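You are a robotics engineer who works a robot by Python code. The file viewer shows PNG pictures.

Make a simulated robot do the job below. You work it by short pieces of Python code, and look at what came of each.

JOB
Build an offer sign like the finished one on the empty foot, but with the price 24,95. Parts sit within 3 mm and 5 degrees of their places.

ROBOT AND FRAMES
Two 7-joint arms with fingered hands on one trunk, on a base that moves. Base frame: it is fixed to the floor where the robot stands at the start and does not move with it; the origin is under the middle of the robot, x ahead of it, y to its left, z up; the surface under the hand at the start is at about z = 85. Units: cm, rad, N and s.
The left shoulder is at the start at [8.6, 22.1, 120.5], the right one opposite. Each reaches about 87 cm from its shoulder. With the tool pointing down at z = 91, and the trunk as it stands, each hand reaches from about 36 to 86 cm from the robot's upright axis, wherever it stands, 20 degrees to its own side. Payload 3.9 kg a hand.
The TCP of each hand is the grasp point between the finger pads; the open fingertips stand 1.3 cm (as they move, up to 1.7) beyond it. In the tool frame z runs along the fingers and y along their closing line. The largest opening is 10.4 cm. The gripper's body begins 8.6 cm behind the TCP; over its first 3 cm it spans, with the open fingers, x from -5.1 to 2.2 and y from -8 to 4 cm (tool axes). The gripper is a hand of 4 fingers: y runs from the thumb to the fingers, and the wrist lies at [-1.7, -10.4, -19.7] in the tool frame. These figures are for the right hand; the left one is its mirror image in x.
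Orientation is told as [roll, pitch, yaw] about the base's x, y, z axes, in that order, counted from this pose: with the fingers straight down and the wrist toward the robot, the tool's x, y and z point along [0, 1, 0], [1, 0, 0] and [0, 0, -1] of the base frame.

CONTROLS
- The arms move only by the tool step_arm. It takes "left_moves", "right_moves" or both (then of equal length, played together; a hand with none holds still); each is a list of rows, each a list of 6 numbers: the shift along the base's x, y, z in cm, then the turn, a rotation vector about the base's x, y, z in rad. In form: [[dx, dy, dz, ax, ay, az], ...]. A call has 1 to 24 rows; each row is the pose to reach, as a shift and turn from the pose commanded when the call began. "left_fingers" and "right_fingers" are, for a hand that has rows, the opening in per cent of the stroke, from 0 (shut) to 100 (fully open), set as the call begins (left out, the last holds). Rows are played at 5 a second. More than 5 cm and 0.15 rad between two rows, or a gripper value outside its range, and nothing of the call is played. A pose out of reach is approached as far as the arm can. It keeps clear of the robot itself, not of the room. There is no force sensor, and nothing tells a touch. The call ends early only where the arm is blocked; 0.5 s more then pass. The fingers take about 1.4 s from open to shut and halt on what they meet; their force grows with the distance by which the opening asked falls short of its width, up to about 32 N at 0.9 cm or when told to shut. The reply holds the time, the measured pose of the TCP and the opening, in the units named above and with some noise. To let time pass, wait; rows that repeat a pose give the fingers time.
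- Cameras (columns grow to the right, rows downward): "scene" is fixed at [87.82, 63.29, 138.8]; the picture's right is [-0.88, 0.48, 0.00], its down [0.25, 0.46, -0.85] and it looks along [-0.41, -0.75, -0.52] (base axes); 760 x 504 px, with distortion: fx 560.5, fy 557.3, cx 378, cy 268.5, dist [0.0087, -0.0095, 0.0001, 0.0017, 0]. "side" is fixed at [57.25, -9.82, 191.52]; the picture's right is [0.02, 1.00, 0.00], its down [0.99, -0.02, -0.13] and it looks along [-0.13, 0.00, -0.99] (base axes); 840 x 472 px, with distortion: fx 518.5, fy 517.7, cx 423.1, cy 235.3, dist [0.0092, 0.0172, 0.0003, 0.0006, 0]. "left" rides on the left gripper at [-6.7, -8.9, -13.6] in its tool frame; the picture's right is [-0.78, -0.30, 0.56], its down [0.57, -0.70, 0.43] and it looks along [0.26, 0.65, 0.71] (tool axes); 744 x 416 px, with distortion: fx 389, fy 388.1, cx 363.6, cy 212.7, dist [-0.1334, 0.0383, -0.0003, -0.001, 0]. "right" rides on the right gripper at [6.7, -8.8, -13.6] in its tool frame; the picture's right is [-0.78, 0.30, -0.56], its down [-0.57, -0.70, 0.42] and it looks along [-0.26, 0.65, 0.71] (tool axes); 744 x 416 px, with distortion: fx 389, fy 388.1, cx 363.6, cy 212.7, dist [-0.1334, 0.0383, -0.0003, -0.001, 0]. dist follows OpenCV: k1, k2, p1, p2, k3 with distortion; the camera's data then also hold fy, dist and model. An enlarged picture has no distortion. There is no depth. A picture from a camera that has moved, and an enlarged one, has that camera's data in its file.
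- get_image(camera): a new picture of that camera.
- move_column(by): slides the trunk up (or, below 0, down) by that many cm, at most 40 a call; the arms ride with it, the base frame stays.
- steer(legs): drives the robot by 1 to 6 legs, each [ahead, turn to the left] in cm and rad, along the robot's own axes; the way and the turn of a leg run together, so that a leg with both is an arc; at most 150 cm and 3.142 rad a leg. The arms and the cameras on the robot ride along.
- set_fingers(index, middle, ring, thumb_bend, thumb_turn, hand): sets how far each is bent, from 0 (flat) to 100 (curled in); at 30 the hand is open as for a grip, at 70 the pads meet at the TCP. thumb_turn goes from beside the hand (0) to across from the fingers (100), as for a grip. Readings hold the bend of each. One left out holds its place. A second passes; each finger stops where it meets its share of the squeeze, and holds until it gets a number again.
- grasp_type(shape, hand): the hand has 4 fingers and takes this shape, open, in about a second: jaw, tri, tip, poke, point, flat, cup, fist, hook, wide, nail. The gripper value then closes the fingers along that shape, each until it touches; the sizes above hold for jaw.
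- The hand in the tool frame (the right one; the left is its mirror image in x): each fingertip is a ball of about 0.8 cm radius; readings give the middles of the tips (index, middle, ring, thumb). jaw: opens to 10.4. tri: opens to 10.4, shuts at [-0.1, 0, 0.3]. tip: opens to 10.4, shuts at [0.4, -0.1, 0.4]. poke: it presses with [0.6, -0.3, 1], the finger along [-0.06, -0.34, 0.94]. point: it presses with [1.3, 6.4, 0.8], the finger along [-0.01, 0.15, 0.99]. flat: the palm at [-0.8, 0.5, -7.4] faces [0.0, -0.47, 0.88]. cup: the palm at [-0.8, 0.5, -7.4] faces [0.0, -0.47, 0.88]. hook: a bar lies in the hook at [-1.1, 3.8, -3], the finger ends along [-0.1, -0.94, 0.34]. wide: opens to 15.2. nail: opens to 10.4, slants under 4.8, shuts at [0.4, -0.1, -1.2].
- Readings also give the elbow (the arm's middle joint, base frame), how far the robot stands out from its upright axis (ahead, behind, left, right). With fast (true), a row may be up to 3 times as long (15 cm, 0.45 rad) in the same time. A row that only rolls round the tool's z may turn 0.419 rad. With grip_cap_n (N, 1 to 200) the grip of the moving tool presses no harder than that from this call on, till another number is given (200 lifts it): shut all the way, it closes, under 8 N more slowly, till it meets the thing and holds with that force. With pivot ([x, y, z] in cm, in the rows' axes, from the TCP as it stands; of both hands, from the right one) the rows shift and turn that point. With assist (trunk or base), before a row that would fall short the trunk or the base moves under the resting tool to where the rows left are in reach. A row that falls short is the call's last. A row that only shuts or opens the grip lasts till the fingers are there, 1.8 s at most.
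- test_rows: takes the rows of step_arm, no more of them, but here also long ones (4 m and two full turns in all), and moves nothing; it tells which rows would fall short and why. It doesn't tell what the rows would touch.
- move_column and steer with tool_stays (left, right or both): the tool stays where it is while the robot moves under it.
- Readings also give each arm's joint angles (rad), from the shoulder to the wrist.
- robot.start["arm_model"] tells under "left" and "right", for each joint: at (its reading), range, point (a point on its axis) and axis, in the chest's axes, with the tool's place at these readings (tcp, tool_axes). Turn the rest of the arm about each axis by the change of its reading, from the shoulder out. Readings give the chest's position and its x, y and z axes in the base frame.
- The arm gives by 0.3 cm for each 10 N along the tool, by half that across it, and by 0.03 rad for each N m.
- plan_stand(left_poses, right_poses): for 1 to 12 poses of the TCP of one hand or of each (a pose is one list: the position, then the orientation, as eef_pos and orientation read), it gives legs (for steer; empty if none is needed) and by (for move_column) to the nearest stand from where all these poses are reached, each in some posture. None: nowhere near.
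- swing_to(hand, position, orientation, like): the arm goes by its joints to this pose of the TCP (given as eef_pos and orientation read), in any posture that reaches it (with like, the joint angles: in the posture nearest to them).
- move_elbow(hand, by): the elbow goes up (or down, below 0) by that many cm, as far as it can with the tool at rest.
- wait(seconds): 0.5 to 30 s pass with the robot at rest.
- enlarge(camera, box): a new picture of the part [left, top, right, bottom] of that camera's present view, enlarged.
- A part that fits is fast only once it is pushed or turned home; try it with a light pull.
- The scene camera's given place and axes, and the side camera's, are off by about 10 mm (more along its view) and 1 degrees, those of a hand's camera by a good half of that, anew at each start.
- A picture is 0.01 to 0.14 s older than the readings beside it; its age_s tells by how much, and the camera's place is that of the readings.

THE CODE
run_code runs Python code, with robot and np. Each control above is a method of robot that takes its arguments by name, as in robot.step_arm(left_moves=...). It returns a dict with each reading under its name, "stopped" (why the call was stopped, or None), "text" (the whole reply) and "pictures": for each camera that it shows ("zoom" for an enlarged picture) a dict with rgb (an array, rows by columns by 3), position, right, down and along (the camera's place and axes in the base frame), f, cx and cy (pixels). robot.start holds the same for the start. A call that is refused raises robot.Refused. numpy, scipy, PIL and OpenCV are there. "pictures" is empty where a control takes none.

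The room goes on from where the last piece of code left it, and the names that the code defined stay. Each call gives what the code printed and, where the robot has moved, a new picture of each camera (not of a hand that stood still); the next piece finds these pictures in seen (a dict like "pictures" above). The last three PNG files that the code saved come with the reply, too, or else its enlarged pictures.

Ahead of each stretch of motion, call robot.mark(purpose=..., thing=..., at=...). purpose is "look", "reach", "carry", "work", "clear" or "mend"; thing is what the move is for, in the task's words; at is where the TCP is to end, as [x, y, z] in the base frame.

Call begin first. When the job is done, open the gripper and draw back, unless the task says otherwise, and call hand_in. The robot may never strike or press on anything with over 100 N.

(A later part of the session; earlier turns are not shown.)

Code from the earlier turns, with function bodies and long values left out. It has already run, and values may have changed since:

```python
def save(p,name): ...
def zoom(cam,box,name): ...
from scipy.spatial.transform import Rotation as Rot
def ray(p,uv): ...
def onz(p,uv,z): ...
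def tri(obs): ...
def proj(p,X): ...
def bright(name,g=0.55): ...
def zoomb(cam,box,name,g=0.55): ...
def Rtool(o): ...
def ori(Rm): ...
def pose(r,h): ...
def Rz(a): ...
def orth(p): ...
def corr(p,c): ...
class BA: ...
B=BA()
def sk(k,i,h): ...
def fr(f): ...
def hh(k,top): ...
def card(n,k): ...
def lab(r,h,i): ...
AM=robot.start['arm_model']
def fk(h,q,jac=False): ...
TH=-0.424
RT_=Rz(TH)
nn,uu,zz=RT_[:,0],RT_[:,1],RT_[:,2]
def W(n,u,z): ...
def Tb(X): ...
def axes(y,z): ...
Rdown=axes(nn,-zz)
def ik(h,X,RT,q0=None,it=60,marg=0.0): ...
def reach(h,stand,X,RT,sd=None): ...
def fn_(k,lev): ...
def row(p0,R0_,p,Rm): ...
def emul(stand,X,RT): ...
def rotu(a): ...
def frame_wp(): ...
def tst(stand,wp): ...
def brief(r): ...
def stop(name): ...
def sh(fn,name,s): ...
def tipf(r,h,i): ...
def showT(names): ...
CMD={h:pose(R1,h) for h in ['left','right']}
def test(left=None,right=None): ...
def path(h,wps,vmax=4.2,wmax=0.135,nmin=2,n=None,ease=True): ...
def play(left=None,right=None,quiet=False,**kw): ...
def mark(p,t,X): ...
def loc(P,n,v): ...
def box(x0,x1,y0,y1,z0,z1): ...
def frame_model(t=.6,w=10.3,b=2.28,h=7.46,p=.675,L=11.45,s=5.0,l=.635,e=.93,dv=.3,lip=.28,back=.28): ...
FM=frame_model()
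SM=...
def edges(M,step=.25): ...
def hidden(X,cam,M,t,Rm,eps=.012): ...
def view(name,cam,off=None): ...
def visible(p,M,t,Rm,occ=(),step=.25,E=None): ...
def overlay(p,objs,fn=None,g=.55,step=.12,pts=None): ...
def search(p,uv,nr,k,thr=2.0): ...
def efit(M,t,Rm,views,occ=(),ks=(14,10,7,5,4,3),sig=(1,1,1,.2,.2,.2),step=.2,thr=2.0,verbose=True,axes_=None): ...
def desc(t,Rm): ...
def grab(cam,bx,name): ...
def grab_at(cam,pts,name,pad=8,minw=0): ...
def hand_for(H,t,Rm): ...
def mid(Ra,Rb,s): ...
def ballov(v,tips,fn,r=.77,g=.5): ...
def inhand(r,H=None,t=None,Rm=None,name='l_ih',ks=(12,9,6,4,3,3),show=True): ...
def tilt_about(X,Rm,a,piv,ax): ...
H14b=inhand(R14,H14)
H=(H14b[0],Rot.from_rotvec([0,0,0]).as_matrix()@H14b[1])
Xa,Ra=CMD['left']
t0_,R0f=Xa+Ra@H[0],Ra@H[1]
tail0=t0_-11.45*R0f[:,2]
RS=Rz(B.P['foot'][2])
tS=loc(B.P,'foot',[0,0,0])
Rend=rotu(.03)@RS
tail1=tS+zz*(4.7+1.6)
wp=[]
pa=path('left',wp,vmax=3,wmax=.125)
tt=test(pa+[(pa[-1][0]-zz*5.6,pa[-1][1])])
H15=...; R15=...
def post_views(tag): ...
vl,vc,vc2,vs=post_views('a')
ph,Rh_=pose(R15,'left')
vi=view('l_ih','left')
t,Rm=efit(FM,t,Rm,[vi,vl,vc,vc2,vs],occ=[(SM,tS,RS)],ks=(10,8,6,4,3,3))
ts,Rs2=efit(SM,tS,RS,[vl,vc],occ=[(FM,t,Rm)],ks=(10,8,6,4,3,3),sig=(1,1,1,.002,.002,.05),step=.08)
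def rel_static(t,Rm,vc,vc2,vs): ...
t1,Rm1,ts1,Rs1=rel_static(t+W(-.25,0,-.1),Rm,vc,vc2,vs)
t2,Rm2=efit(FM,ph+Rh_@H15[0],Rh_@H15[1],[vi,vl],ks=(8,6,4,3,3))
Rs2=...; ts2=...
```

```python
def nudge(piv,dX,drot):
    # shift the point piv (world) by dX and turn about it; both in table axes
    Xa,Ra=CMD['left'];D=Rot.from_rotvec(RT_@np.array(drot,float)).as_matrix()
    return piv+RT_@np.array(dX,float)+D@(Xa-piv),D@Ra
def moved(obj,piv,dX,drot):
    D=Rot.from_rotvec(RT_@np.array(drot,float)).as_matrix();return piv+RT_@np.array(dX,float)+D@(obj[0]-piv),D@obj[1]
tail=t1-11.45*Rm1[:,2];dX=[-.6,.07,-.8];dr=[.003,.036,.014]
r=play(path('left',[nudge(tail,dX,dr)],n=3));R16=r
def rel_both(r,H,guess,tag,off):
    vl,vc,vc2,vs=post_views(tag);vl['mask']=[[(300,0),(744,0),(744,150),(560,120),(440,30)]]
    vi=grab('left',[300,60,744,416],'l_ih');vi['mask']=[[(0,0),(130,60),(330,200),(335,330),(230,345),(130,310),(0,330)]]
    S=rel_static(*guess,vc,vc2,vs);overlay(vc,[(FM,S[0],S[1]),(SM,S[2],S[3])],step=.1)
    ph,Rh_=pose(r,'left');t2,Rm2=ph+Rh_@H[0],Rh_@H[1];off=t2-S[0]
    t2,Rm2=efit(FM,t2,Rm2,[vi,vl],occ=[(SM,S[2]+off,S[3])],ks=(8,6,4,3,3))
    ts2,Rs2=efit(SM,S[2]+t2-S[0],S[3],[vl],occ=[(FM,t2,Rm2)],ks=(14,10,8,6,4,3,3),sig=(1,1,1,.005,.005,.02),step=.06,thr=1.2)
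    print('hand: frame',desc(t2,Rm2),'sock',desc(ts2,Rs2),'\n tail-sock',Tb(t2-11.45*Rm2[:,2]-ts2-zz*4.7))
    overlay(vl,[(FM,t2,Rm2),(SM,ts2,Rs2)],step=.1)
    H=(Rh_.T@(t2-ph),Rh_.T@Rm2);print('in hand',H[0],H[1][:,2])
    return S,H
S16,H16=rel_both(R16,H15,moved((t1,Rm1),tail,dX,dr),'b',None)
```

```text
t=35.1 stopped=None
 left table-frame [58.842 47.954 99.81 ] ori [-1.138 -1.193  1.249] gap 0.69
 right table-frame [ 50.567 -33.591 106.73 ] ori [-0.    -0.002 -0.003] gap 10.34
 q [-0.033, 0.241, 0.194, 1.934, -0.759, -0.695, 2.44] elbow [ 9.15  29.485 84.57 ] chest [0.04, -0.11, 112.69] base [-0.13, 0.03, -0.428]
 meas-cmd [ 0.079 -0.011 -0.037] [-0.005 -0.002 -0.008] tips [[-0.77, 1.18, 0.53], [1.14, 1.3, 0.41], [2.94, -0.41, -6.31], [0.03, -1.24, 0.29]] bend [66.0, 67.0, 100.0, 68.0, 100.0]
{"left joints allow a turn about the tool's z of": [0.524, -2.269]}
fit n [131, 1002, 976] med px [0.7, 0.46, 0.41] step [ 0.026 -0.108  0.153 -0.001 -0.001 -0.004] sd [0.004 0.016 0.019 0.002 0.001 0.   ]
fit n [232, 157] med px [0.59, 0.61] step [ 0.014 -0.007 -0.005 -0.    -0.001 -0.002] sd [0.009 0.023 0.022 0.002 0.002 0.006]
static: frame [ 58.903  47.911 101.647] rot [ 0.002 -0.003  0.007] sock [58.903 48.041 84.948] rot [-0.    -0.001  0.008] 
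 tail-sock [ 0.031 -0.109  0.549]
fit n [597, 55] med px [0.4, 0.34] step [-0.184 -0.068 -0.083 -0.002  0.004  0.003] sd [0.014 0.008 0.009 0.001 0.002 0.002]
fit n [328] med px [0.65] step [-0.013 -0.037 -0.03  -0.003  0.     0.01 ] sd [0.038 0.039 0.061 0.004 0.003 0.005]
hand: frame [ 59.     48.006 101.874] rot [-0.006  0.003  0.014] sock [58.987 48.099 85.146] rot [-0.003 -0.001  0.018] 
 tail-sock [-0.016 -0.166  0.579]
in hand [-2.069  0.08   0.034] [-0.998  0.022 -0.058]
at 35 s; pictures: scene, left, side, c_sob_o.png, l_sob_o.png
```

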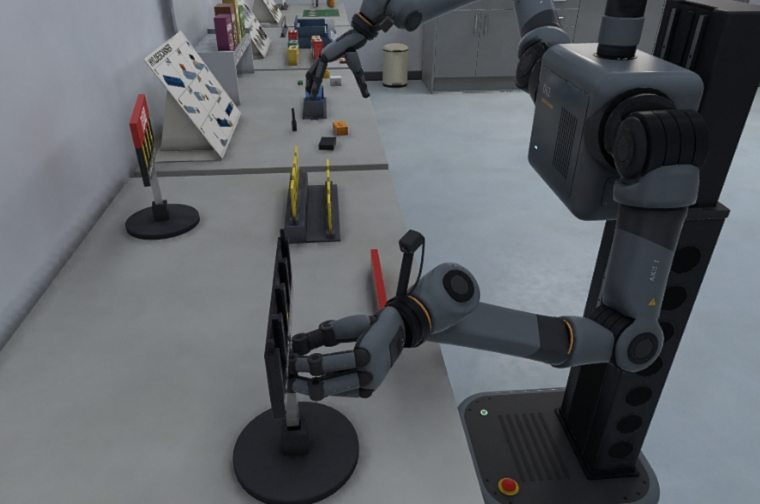

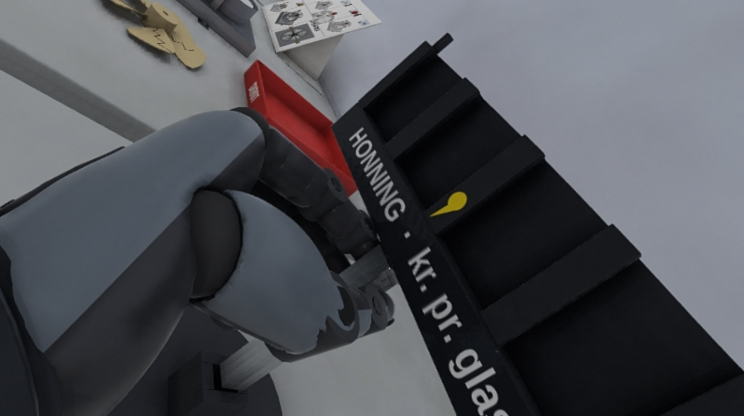

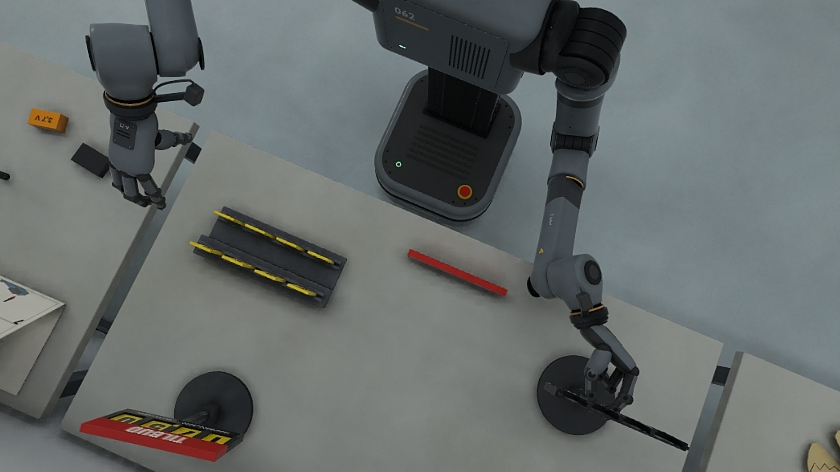

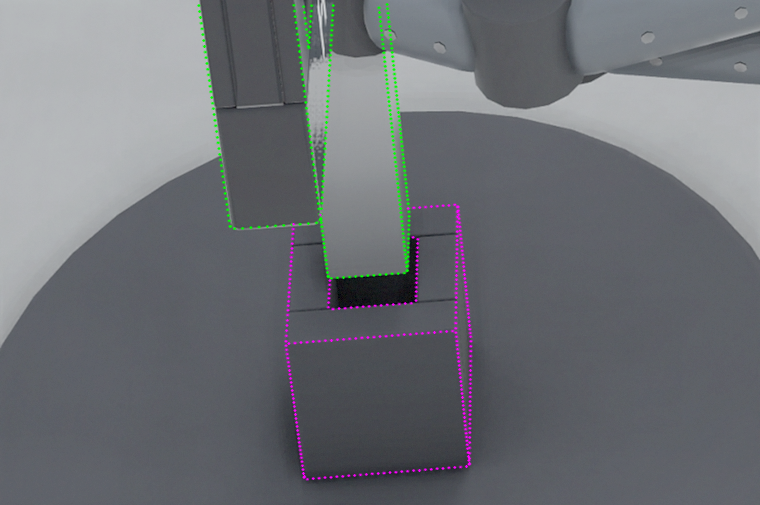

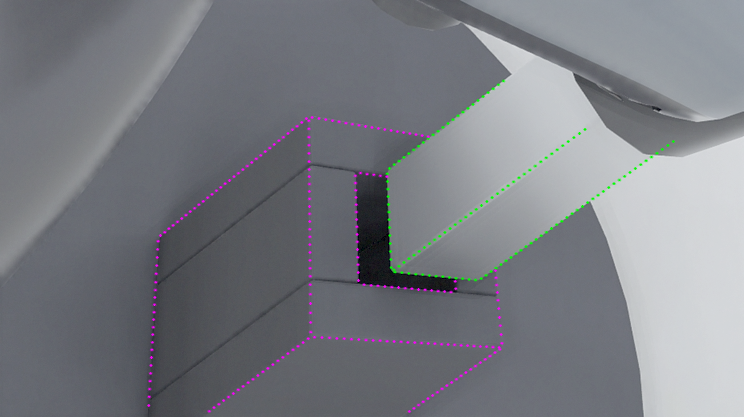

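```python
Xa,Ra=CMD['left']
r=play([(Xa+W(-.01,.14,-.2),Ra),(Xa+W(-.01,.14,-.55),Ra),(Xa+W(-.01,.14,-.95),Ra),(Xa+W(-.01,.14,-1.35),Ra)]);R17=r
S17,H17=rel_both(R17,H16,(S16[0]+W(0,.14,-1.3),S16[1]),'c',None)
```

```text
t=36.3 stopped=None
 left table-frame [58.65  47.989 98.5  ] ori [-1.133 -1.201  1.256] gap 0.69
 right table-frame [ 50.572 -33.577 106.72 ] ori [-0.    -0.002 -0.003] gap 10.34
 q [-0.042, 0.211, 0.202, 1.908, -0.808, -0.66, 2.471] elbow [ 8.874 28.977 84.84 ] chest [0.05, -0.1, 112.69] base [-0.13, 0.03, -0.428]
 meas-cmd [-0.102 -0.116  0.003] [-0.004 -0.002  0.002] tips [[-0.77, 1.18, 0.53], [1.14, 1.3, 0.41], [2.94, -0.41, -6.31], [0.03, -1.24, 0.29]] bend [66.0, 67.0, 100.0, 68.0, 100.0]
{"left joints allow a turn about the tool's z of": [0.524, -2.269]}
fit n [131, 988, 967] med px [1.54, 0.46, 0.55] step [-0.121 -0.082 -0.029 -0.001 -0.012  0.008] sd [0.005 0.033 0.022 0.004 0.001 0.   ]
fit n [233, 203] med px [0.58, 0.51] step [ 0.032  0.007  0.    -0.    -0.001  0.01 ] sd [0.009 0.023 0.023 0.002 0.002 0.006]
static: frame [ 58.782  47.969 100.318] rot [ 0.    -0.014  0.015] sock [58.921 48.055 84.953] rot [-0.    -0.001  0.02 ] 
 tail-sock [ 0.025 -0.082 -0.784]
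fit n [572, 34] med px [0.34, 0.82] step [ 0.288 -0.003 -0.132  0.004 -0.01  -0.006] sd [0.019 0.012 0.008 0.002 0.003 0.002]
fit n [378] med px [0.61] step [-0.043 -0.094 -0.048 -0.002  0.    -0.005] sd [0.032 0.03  0.049 0.004 0.003 0.004]
hand: frame [ 59.097  48.038 100.432] rot [-0.002 -0.008  0.018] sock [59.193 48.03  85.02 ] rot [-0.002 -0.001  0.015] 
 tail-sock [-0.01  -0.011 -0.737]
in hand [-1.955  0.064  0.33 ] [-0.997  0.019 -0.068]
at 36 s; pictures: scene, left, side, c_soc_o.png, l_soc_o.png
```

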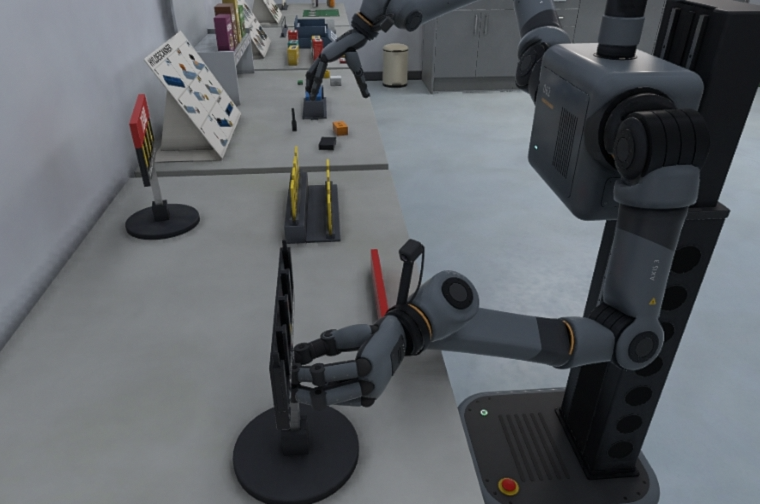

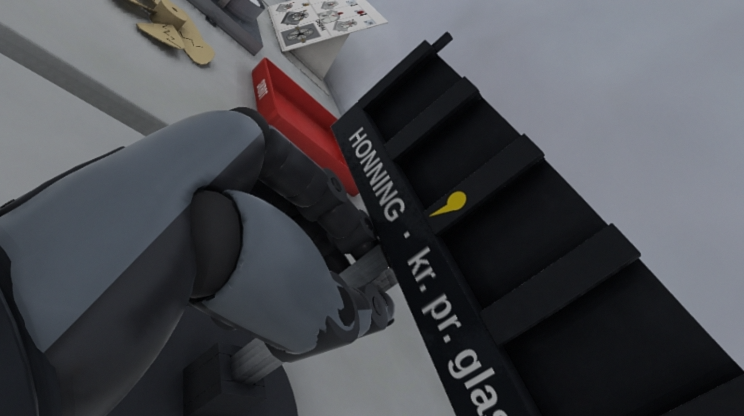

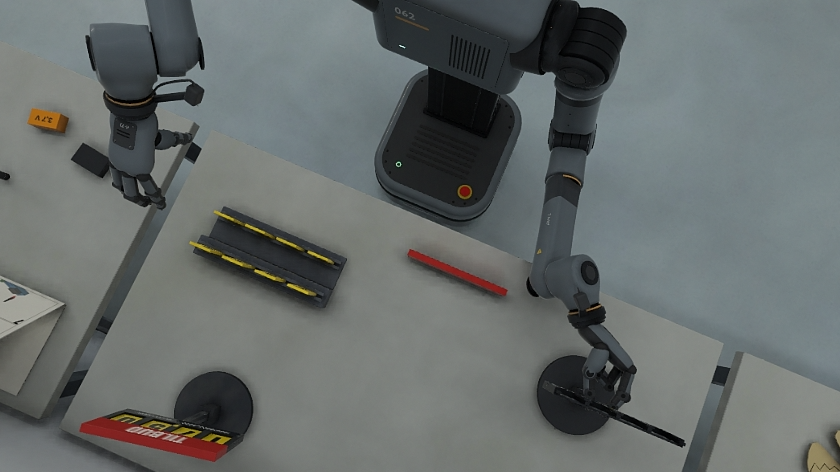

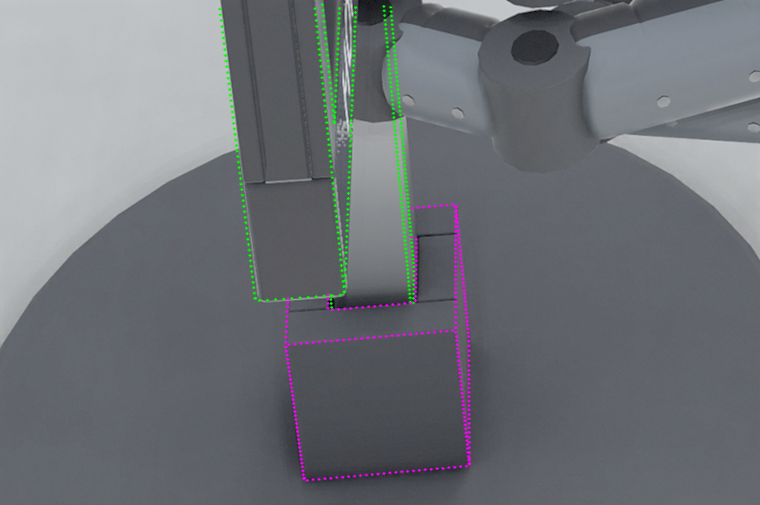

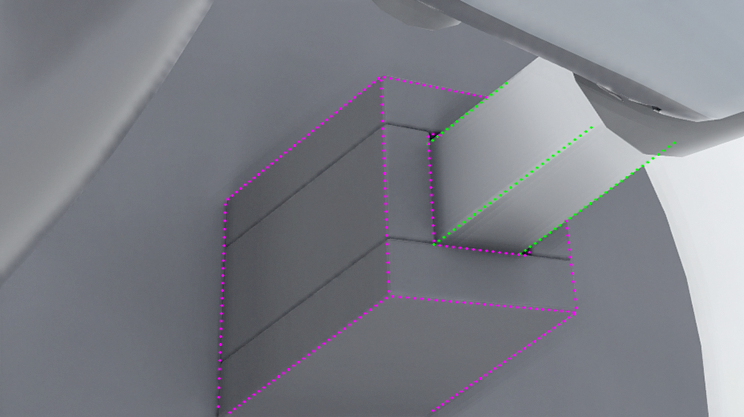

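```python
Xa,Ra=CMD['left']
r=play([(Xa+W(.1*min(1,d/1.2),.04,-d),Ra) for d in (.5,1.2,1.9,2.45,2.8,3.0)]);R18=r
def frame_static(guess,tag,occ=(),show=True,ks=(12,9,6,4,3,3)):
    t,Rm=guess;pts=np.array([t+Rm@np.array(v) for v in [(0,10.3,0),(0,-10.3,0),(0,10.3,9),(0,-10.3,9)]])
    vc2=grab_at('scene',np.r_[pts,[tS+zz*3]],'c_f'+tag,8);vs=grab_at('side',pts,'s_f'+tag,6)
    vc3=grab_at('scene',np.array([t+Rm@np.array(v) for v in [(0,10.3,7),(0,-10.3,9)]]),'c_ft'+tag,8)
    t,Rm=efit(FM,t,Rm,[vc2,vc3,vs],occ=[(SM,tS,RS)]+list(occ),ks=ks);print('frame',desc(t,Rm),'top centre',Tb(t+7.46*Rm[:,2]))
    if show:
        for v in (vc3,vs): overlay(v,[(FM,t,Rm)]+list(occ))
    return t,Rm
F=frame_static((W(58.9,48.03,97.65),Rz(TH+.015)),'a')
```

```text
t=38.0 stopped=None
 left table-frame [58.834 48.335 95.86 ] ori [-1.134 -1.204  1.254] gap 0.69
 right table-frame [ 50.513 -33.615 106.72 ] ori [-0.    -0.002 -0.003] gap 10.34
 q [-0.058, 0.173, 0.22, 1.836, -0.915, -0.574, 2.566] elbow [ 8.309 27.8   84.35 ] chest [-0.09, -0.04, 112.67] base [-0.13, 0.03, -0.428]
 meas-cmd [-0.018  0.19   0.363] [-0.003 -0.005  0.003] tips [[-0.72, 1.31, 0.51], [1.06, 1.24, 0.33], [2.94, -0.41, -6.31], [-0.08, -1.21, 0.34]] bend [66.0, 67.0, 100.0, 68.0, 100.0]
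{"left joints allow a turn about the tool's z of": [0.349, -2.443]}
fit n [945, 790, 960] med px [0.44, 0.53, 0.64] step [ 0.035  0.071  0.034 -0.009 -0.012  0.   ] sd [0.006 0.024 0.018 0.002 0.001 0.   ]
frame [58.935 48.101 97.684] rot [-0.009 -0.012  0.015] top centre [ 58.848  48.166 105.143]
at 38 s; pictures: scene, left, side, c_fta_o.png, s_fa_o.png
```

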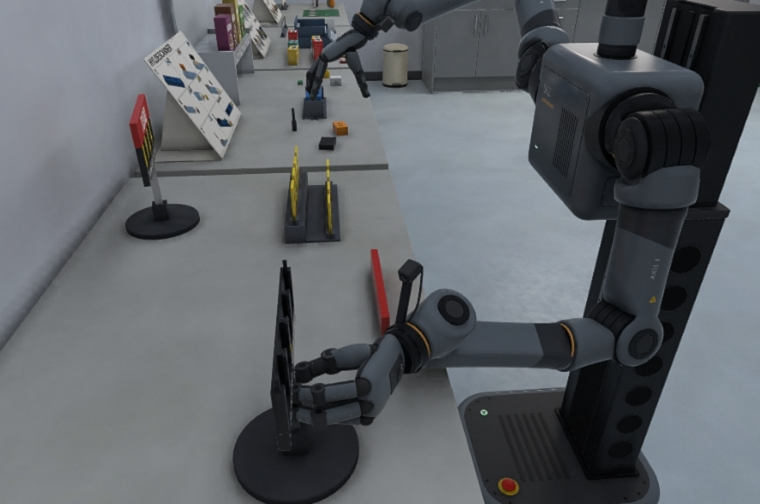

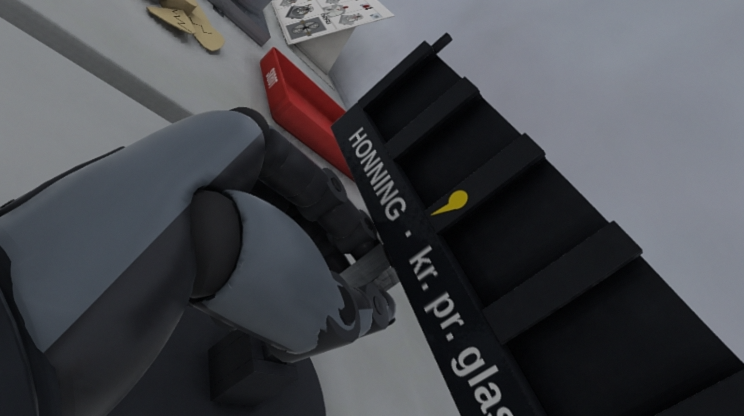

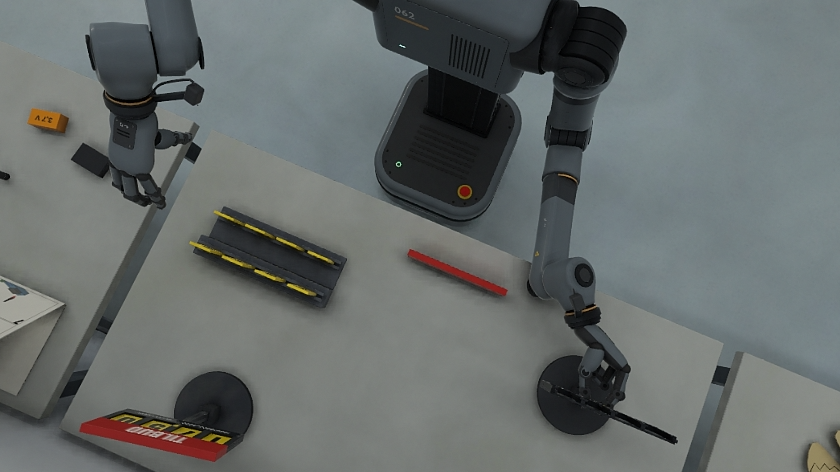

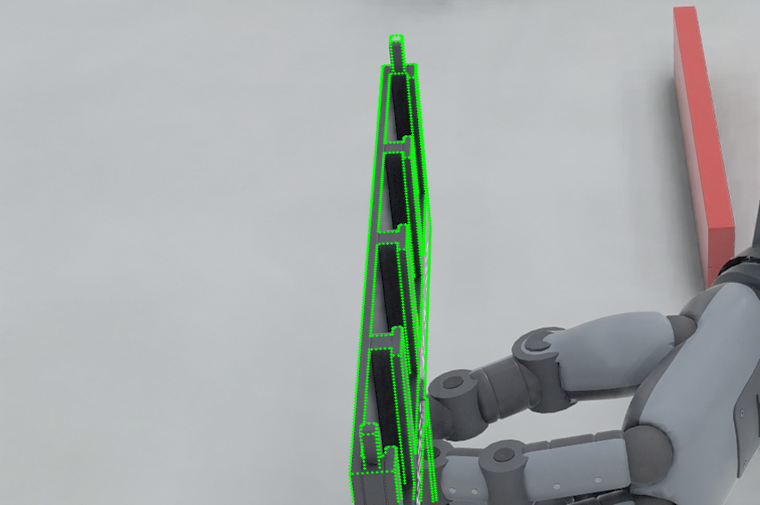

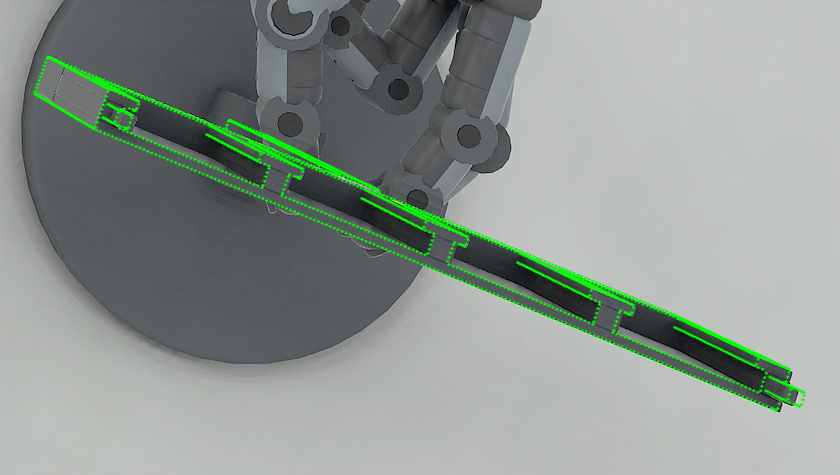

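```python
Rd=Rdown.copy()
Xa,Ra=CMD['left']
out=[(Xa+W(-5,0,1.0),Ra),(W(50,42,104),mid(Ra,Rd,.35)),(W(52,22,106),mid(Ra,Rd,.85))]
def cardpose(n): return Tb(B.P[n][:3])
for n in ['f0','f2','b1','b3']:
    c=cardpose(n)
    print(n,test(out+[(W(c[0],c[1],c[2]+4),Rd),(W(c[0],c[1],c[2]-.8),Rd),(W(c[0],c[1]+1,c[2]+9),Rd),(W(58.9,25,114),Rd),(W(58.9,55.5,113),Rd),(W(58.9,55.5,106),Rd),(W(58.9,40.5,106),Rd)]))
for X in [W(44,-50,108),W(42,-48,106),W(46,-52,110)]: print(test(right=[(X,Rz(-.2)@Rd)]))
```

```text
f0 left hand would fall short: row 4, 5, 6, 7 (row 4: joint 1, 2 at its end (1 is at the shoulder); short by 15.3 cm and 0.157 rad; another posture of the arm reaches the last pose; with assist the robot looks for a place from which the rows are in reach)
f2 left hand would fall short: row 4, 5, 6, 7 (row 4: joint 1, 2 at its end (1 is at the shoulder); short by 27.7 cm and 0.192 rad; another posture of the arm reaches the last pose; with assist the robot looks for a place from which the rows are in reach)
b1 left hand would fall short: row 4, 5, 6, 7 (row 4: joint 1, 2 at its end (1 is at the shoulder); short by 22.8 cm and 0.192 rad; another posture of the arm reaches the last pose; with assist the robot looks for a place from which the rows are in reach)
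b3 left hand would fall short: row 4, 5, 6, 7 (row 4: joint 1, 2 at its end (1 is at the shoulder); short by 35.1 cm and 0.209 rad; another posture of the arm reaches the last pose; with assist the robot looks for a place from which the rows are in reach)
every row is in reach
every row is in reach
every row is in reach
at 38 s; pictures: scene, side
```

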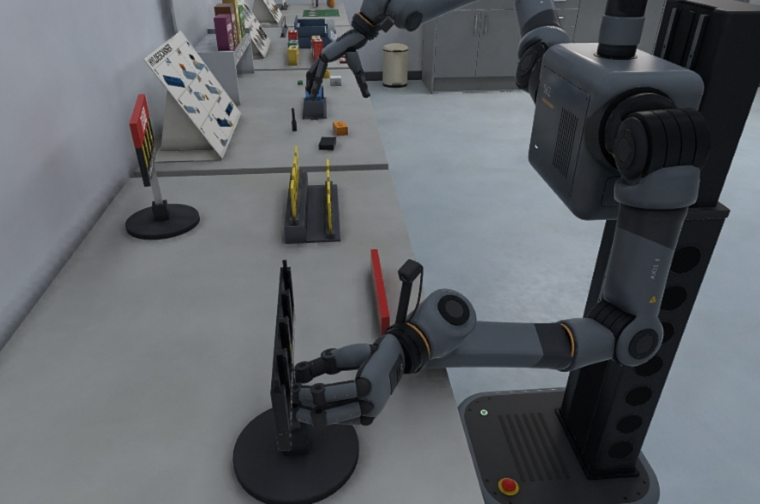

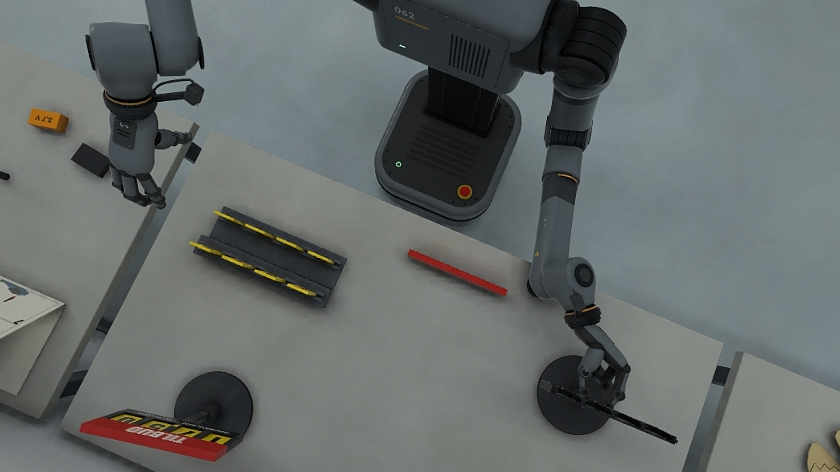

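```python
def tail_(n):
    c=cardpose(n)
    return [(W(c[0],c[1],c[2]+4),Rd),(W(c[0],c[1],c[2]-.8),Rd),(W(c[0],c[1]+1,c[2]+9),Rd),(W(58.9,25,114),Rd),(W(58.9,55.5,113),Rd),(W(58.9,55.5,106),Rd),(W(58.9,40.5,106),Rd)]
outs={'A':[(Xa+W(-5,0,1.0),Ra),(W(50,46,106),mid(Ra,Rd,.5)),(W(54,38,112),Rd),(W(60,15,106),Rd)],
'B':[(Xa+W(-5,0,1.0),Ra),(W(51,42,104),mid(Ra,Rd,.35)),(W(58,28,110),mid(Ra,Rd,.85)),(W(66,10,106),Rd)],
'C':[(Xa+W(-5,0,1.0),Ra),(W(48,50,102),mid(Ra,Rd,.6)),(W(48,46,104),Rd),(W(58,15,104),Rd)],
'D':[(Xa+W(-5,0,1.0),Ra),(W(50,46,108),mid(Ra,Rd,.4)),(W(56,40,118),Rd),(W(60,15,112),Rd)]}
for k,o in outs.items():
    for n in ['f0','b3']: print(k,n,test(o+tail_(n))[:130])
for n in ['f0','f2','b1','b3']:
    c=cardpose(n)
    for zc in (113,120): 
        q,e,m,el=reach('left',(0,0,0,zc),W(c[0],c[1],c[2]-.6),Rd,[AM['left']['at']]);print(n,zc,q,round(e,2),round(m,2),el)
```

```text
A f0 left hand would fall short: row 5, 6, 7, 8 (row 5: joint 1, 2 at its end (1 is at the shoulder); short by 22.6 cm and 0.0 rad; ano
A b3 left hand would fall short: row 5, 6, 7, 8 (row 5: joint 1, 2 at its end (1 is at the shoulder); short by 41.3 cm and 0.0 rad; ano
B f0 left hand would fall short: row 4, 5, 6, 7, 8 (row 4: joint 1, 2 at its end (1 is at the shoulder); short by 5.6 cm and 0.087 rad;
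B b3 left hand would fall short: row 4, 5, 6, 7, 8 (row 4: joint 1, 2 at its end (1 is at the shoulder); short by 5.6 cm and 0.087 rad;
C f0 left hand would fall short: row 5, 6, 7, 8 (row 5: joint 1, 2 at its end (1 is at the shoulder); short by 20.0 cm and 0.0 rad; ano
C b3 left hand would fall short: row 5, 6, 7, 8 (row 5: joint 1, 2 at its end (1 is at the shoulder); short by 39.5 cm and 0.0 rad; ano
D f0 left hand would fall short: row 5, 6, 7, 8 (row 5: joint 1, 2 at its end (1 is at the shoulder); short by 24.5 cm and 0.0 rad; ano
D b3 left hand would fall short: row 5, 6, 7, 8 (row 5: joint 1, 2 at its end (1 is at the shoulder); short by 42.6 cm and 0.0 rad; ano
f0 113 [ 1.59   0.623 -1.551  1.943  0.923 -1.377  1.784] 0.0 0.57 [ 37.397  27.591 117.474]
f0 120 [ 1.364  0.545 -1.536  1.867  0.704 -1.392  1.762] 0.0 0.61 [ 37.177  27.508 117.255]
f2 113 [ 1.742  0.186 -1.58   1.496  1.066 -1.343  1.795] 0.0 0.59 [ 36.99   14.209 118.058]
f2 120 [ 1.548  0.112 -1.594  1.418  0.874 -1.337  1.798] 0.01 0.51 [ 36.887  13.981 118.801]
b1 113 [ 1.681  0.363 -1.503  1.486  1.054 -1.315  1.588] 0.0 0.69 [ 37.875  19.56  118.109]
b1 120 [ 1.507  0.299 -1.501  1.436  0.873 -1.297  1.603] 0.0 0.7 [ 37.904  19.367 119.391]
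b3 113 [ 1.87  -0.212 -1.611  0.718  1.328 -1.196  1.424] 0.09 0.19 [ 31.685   3.48  117.195]
b3 120 [ 1.748 -0.279 -1.699  0.663  1.262 -1.109  1.476] 0.22 0.12 [ 31.312   3.051 120.358]
at 38 s; pictures: scene, side
```

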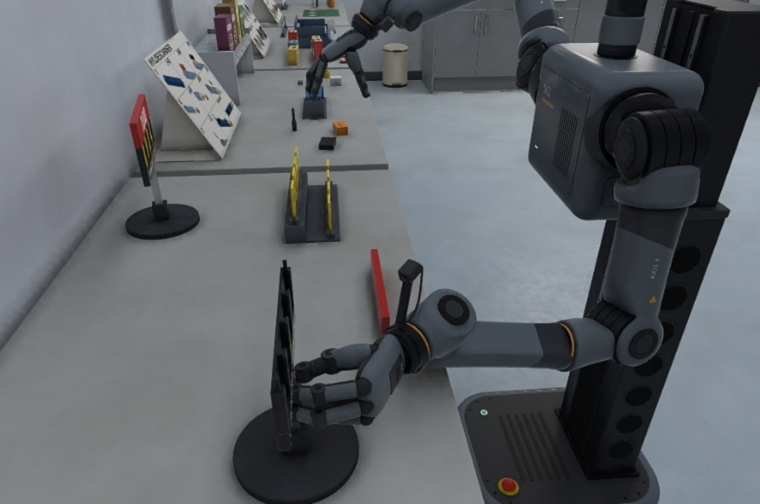

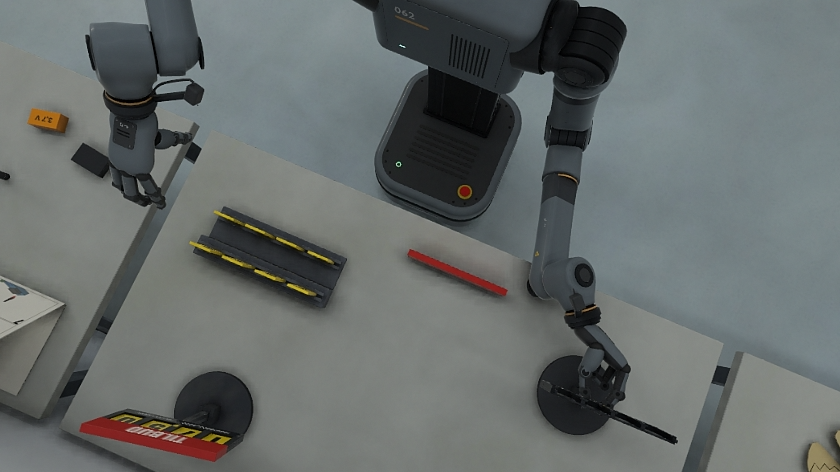

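```python
def chest(r):
    return np.array(r['chest position'],float),np.array(r['chest axes'],float).T
c0,Rc0=np.array([0,-.05,112.75]),Rz(-.428)
def ik_near(X,RT,q0,c0=c0,Rc0=Rc0):
    q=np.array(q0,float)
    for k in range(60):
        x,r,J,pts=fk('left',q,True);e=np.r_[Rc0.T@(X-c0)-x,20*Rot.from_matrix(Rc0.T@RT@r.T).as_rotvec()]
        dq=J.T@np.linalg.solve(J@J.T+np.eye(6),e);q+=dq*min(1,.1/max(1e-9,np.abs(dq).max()))
    return q
HP=np.array([[-2,3,1.4],[2,3,1.4],[0,-3,1.4],[-2,5,-3],[4.5,5,-3],[-6.7,-8.9,-13.6],[5,0,-10],[0,-5,-3]])
def simswing(qa,qb,n=11):
    for s in np.linspace(0,1,n):
        x,r,J,pts=fk('left',qa+(qb-qa)*s,True);X=Rc0@x+c0;Rm=Rc0@r;P=Tb(X+HP@Rm.T)
        print('%.1f'%s,'tcp',Tb(X),'max n %.1f min z %.1f'%(P[:,0].max(),P[:,2].min()),'elbow',Tb(Rc0@pts[3]+c0),'wrist',Tb(Rc0@pts[5]+c0))
qa=ik_near(Xa+W(-7,-1,2.5),Ra,R18['left_joint angles']);print(qa)
for X in [W(53.9,-8.2,101),W(53.9,-21.4,101)]:
    qb,e,m,el=reach('left',(0,0,0,112.75),X,Rd,[AM['left']['at']]);print(qb);simswing(qa,qb)
```

```text
[-0.27   0.166  0.191  2.113 -0.814 -0.632  2.483]
[ 1.832  0.704 -1.523  1.962  1.19  -1.369  1.726]
0.0 tcp [51.852 47.145 97.997] max n 53.4 min z 93.6 elbow [ 1.731 27.498 84.645] wrist [32.54  35.975 97.337]
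0.1 tcp [ 59.767  36.66  102.295] max n 61.8 min z 97.1 elbow [ 8.256 28.633 84.428] wrist [ 38.303  30.64  101.185]
0.2 tcp [ 64.61   24.488 107.274] max n 67.3 min z 101.7 elbow [14.679 29.355 85.549] wrist [ 42.348  24.543 105.682]
0.3 tcp [ 65.929  11.758 111.66 ] max n 69.1 min z 106.3 elbow [20.707 29.705 87.93 ] wrist [ 44.559  18.034 110.198]
0.4 tcp [ 64.136  -0.137 114.228] max n 67.6 min z 109.7 elbow [26.08  29.739 91.441] wrist [ 45.117  11.542 114.13 ]
0.5 tcp [ 60.426  -9.844 114.268] max n 64.4 min z 110.7 elbow [30.584 29.525 95.909] wrist [ 44.476   5.522 117.038]
0.6 tcp [ 56.364 -16.34  111.892] max n 60.9 min z 109.5 elbow [ 34.047  29.138 101.129] wrist [ 43.279   0.387 118.76 ]
0.7 tcp [ 53.335 -19.132 108.017] max n 58.4 min z 105.8 elbow [ 36.351  28.658 106.873] wrist [ 42.194  -3.539 119.458]
0.8 tcp [ 52.09  -18.308 104.055] max n 57.4 min z 102.0 elbow [ 37.426  28.164 112.895] wrist [ 41.752  -6.061 119.589]
0.9 tcp [ 52.538 -14.45  101.408] max n 57.8 min z 99.6 elbow [ 37.255  27.736 118.944] wrist [ 42.203  -7.111 119.779]
1.0 tcp [ 53.89   -8.462 101.   ] max n 58.9 min z 99.6 elbow [ 35.876  27.449 124.768] wrist [ 43.462  -6.733 120.657]
[ 1.953  0.264 -1.535  1.512  1.291 -1.36   1.722]
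0.0 tcp [51.852 47.145 97.997] max n 53.4 min z 93.6 elbow [ 1.731 27.498 84.645] wrist [32.54  35.975 97.337]
0.1 tcp [60.684 36.43  99.901] max n 62.8 min z 94.7 elbow [ 8.632 27.376 84.19 ] wrist [39.209 30.348 99.816]
0.2 tcp [ 66.729  23.143 103.592] max n 69.5 min z 97.9 elbow [15.357 26.802 85.186] wrist [ 44.411  23.41  103.601]
0.3 tcp [ 68.82    8.691 107.76 ] max n 72.2 min z 102.1 elbow [21.59  25.828 87.529] wrist [ 47.594  15.585 108.048]
0.4 tcp [ 66.964  -5.167 110.82 ] max n 70.6 min z 105.5 elbow [27.061 24.519 91.055] wrist [ 48.621   7.455 112.358]
0.5 tcp [ 62.362 -16.746 111.582] max n 66.9 min z 107.1 elbow [31.554 22.955 95.564] wrist [ 47.833  -0.339 115.809]
0.6 tcp [ 56.954 -24.827 109.779] max n 62.1 min z 106.4 elbow [ 34.913  21.218 100.828] wrist [ 45.97   -7.213 117.979]
0.7 tcp [ 52.681 -28.894 106.212] max n 58.0 min z 103.5 elbow [ 37.032  19.396 106.608] wrist [ 43.954 -12.735 118.896]
0.8 tcp [ 50.791 -29.158 102.459] max n 56.2 min z 100.0 elbow [ 37.86   17.573 112.661] wrist [ 42.618 -16.68  119.062]
0.9 tcp [ 51.456 -26.393 100.282] max n 56.9 min z 98.3 elbow [ 37.385  15.831 118.746] wrist [ 42.445 -19.029 119.327]
1.0 tcp [ 53.835 -21.66  101.   ] max n 58.9 min z 99.6 elbow [ 35.641  14.247 124.629] wrist [ 43.405 -19.929 120.656]
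at 38 s; pictures: none, as the robot has not moved
```

```python
Xa,Ra=CMD['left']
Xo,Ro=W(53,27,105),mid(Ra,Rd,.45)
print(test([(Xa+W(-5,0,1),Ra),(W(51,41,101),mid(Ra,Rd,.15)),(Xo,Ro)]))
qa=ik_near(Xo,Ro,R18['left_joint angles']);print(qa)
qb=ik_near(W(53.9,-8.2,99),Rd,[1.45,.65,-1.3,1.95,.9,-1.5,1.6]);print(qb);simswing(qa,qb)
mark('clear','sign frame',Xo)
r=play([(Xa+W(0,0,.3),Ra),(Xa+W(0,0,.3),Ra)],left_fingers=32,quiet=True)
pl=path('left',[(Xa+W(-4.5,-.3,.9),Ra),(W(51.5,41,101),mid(Ra,Rd,.15)),(Xo,Ro)],vmax=4)
pr=path('right',[(W(44,-52,108),Rz(-.2)@Rd)],n=len(pl));print(len(pl),test(pl,pr))
r=play(pl,pr);R19=r
F=frame_static(F,'b')
```

```text
every row is in reach
[-0.027  0.822 -0.125  2.539 -0.054 -1.316  1.727]
[ 1.503  0.622 -1.272  1.951  0.954 -1.59   1.627]
0.0 tcp [ 53.  27. 105.] max n 56.5 min z 103.1 elbow [ 9.397 43.177 92.73 ] wrist [ 32.088  26.115 112.75 ]
0.1 tcp [ 55.111  21.852 103.977] max n 58.8 min z 102.3 elbow [13.534 42.331 92.7  ] wrist [ 34.803  23.769 113.036]
0.2 tcp [ 56.513  16.347 103.281] max n 60.2 min z 101.5 elbow [17.612 41.291 93.288] wrist [ 37.232  20.858 113.579]
0.3 tcp [ 57.161  10.822 102.767] max n 60.9 min z 100.9 elbow [21.53  40.066 94.477] wrist [ 39.266  17.492 114.318]
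0.4 tcp [ 57.119   5.599 102.287] max n 61.2 min z 100.3 elbow [25.189 38.672 96.238] wrist [ 40.84   13.807 115.162]
0.5 tcp [ 56.549   0.966 101.731] max n 61.0 min z 99.7 elbow [28.502 37.128 98.524] wrist [ 41.945   9.959 116.014]
0.6 tcp [ 55.678  -2.852 101.054] max n 60.4 min z 99.0 elbow [ 31.387  35.455 101.278] wrist [ 42.625   6.108 116.786]
0.7 tcp [ 54.765  -5.705 100.291] max n 59.7 min z 98.3 elbow [ 33.777  33.68  104.433] wrist [ 42.978   2.411 117.419]
0.8 tcp [54.053 -7.526 99.562] max n 59.0 min z 97.7 elbow [ 35.617  31.831 107.912] wrist [ 43.138  -0.994 117.902]
0.9 tcp [53.732 -8.33  99.055] max n 58.7 min z 97.4 elbow [ 36.864  29.937 111.633] wrist [ 43.253  -3.996 118.279]
1.0 tcp [53.9 -8.2 99. ] max n 58.9 min z 97.6 elbow [ 37.491  28.028 115.508] wrist [ 43.462  -6.515 118.656]
{"left joints allow a turn about the tool's z of": [0.349, -2.443]}
10 every row is in reach
t=42.7 stopped=None
 left table-frame [ 53.188  26.937 104.88 ] ori [-0.621 -0.658  0.693] gap 3.51
 right table-frame [ 44.043 -51.83  107.78 ] ori [ 0.001  0.001 -0.197] gap 10.34
 q [-0.874, 1.869, 0.569, 2.505, 0.066, -1.049, 2.71] elbow [  8.565  49.935 121.24 ] chest [-0.01, -0.04, 112.89] base [-0.13, 0.03, -0.428]
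 meas-cmd [ 0.188 -0.063 -0.12 ] [-0.002  0.003  0.003] tips [[-0.81, 2.49, 0.31], [1.15, 2.48, 0.42], [2.97, -0.72, -5.36], [-0.08, -2.63, 0.19]] bend [57.0, 57.0, 95.0, 55.0, 100.0]
{"left joints allow a turn about the tool's z of": [1.047, -0.524], "right joints allow a turn about the tool's z of": [2.793, -1.92]}
fit n [956, 804, 993] med px [0.39, 0.47, 0.65] step [ 0.012 -0.1   -0.01   0.008 -0.001 -0.036] sd [0.006 0.026 0.018 0.002 0.001 0.   ]
frame [58.947 48.    97.674] rot [-0.001 -0.013 -0.02 ] top centre [ 58.854  48.01  105.134]
at 43 s; pictures: scene, right, left, side, c_ftb_o.png, s_fb_o.png
```

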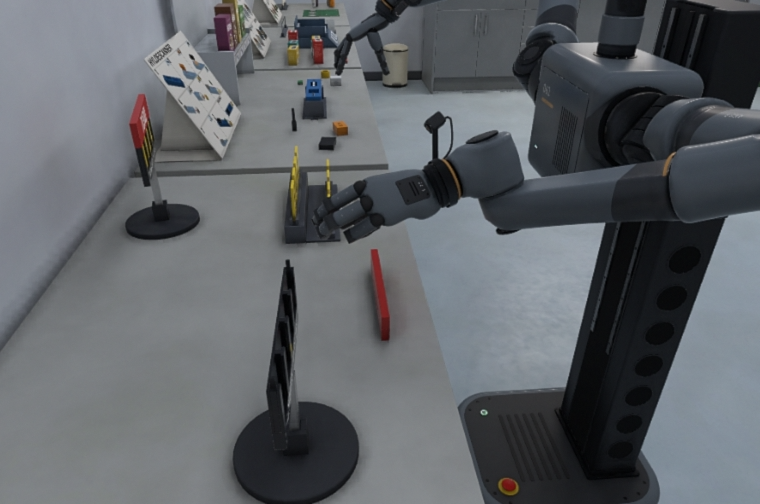

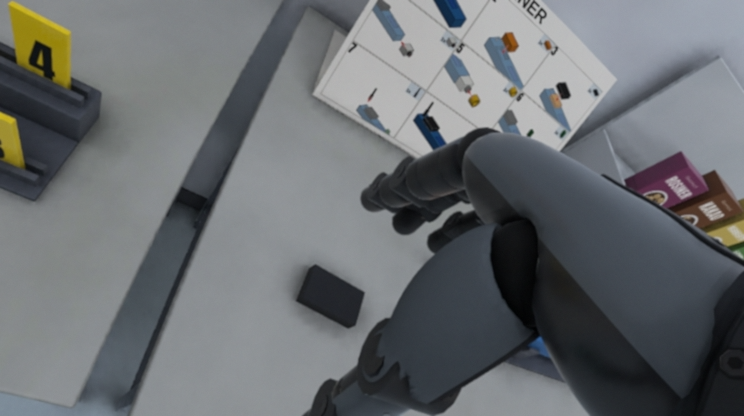

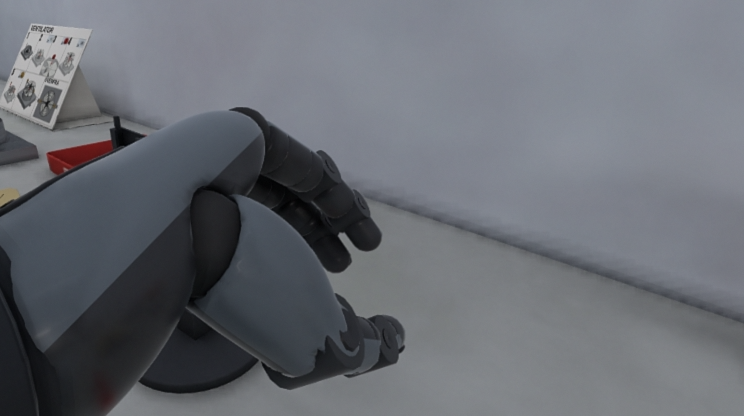

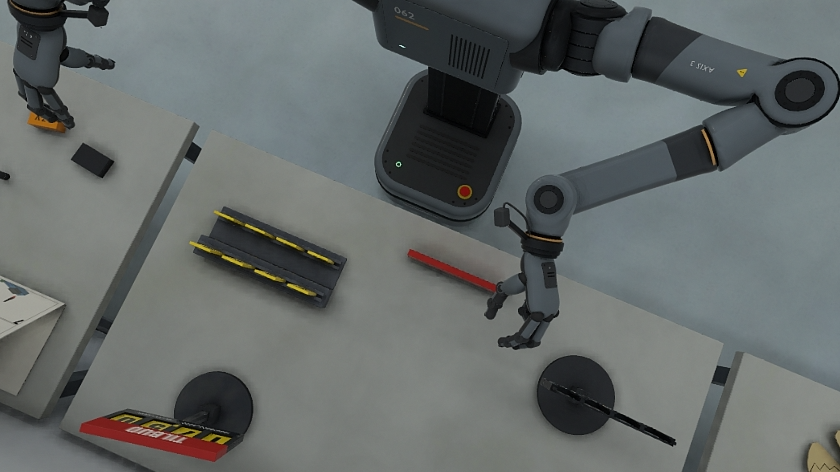

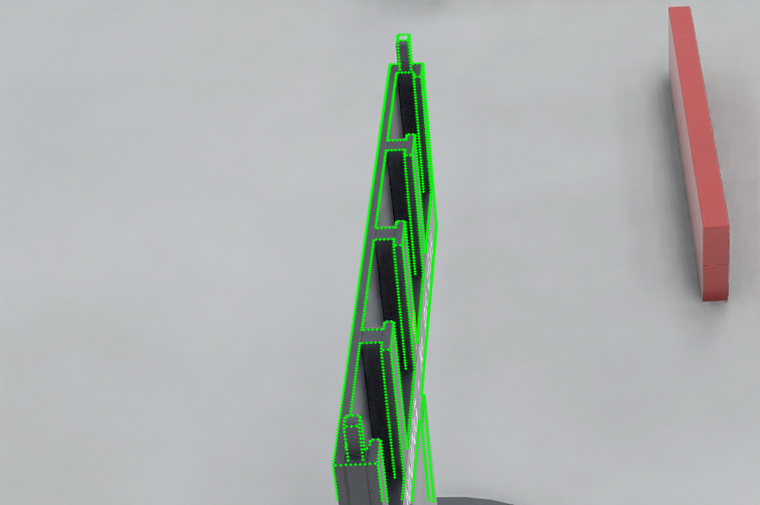

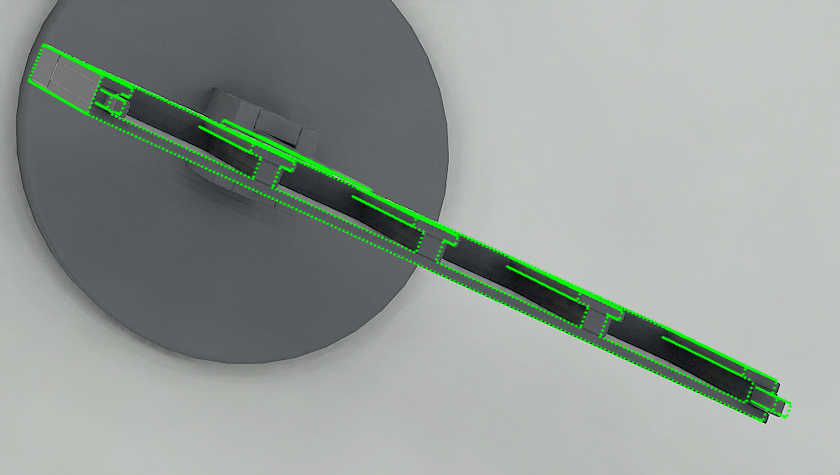

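```python
zoomb('scene',[250,315,320,400],'c_sl1',0.5)
zoomb('side',[590,395,690,450],'s_sl1',0.5)
zoomb('scene',[255,255,320,335],'c_sl2',0.5)
for n in ['b1','b3','f2','f0']: print(n,test([(W(56,10,103),mid(Ro,Rd,.7))]+tail_(n))[:200])
```

```text
b1 left hand would fall short: row 2, 3, 4, 5 (row 2: joint 1, 2 at its end (1 is at the shoulder); short by 22.8 cm and 0.297 rad; another posture of the arm reaches the last pose; with assist the robot
b3 left hand would fall short: row 2, 3, 4, 5 (row 2: joint 1, 2 at its end (1 is at the shoulder); short by 35.7 cm and 0.314 rad; another posture of the arm reaches the last pose; with assist the robot
f2 left hand would fall short: row 2, 3, 4, 5 (row 2: joint 1, 2 at its end (1 is at the shoulder); short by 29.2 cm and 0.314 rad; another posture of the arm reaches the last pose; with assist the robot
f0 left hand would fall short: row 2, 3, 4, 5 (row 2: joint 1, 2 at its end (1 is at the shoulder); short by 16.3 cm and 0.297 rad; another posture of the arm reaches the last pose; with assist the robot
at 43 s; pictures: scene, side, c_sl1_b.png, s_sl1_b.png, c_sl2_b.png
```

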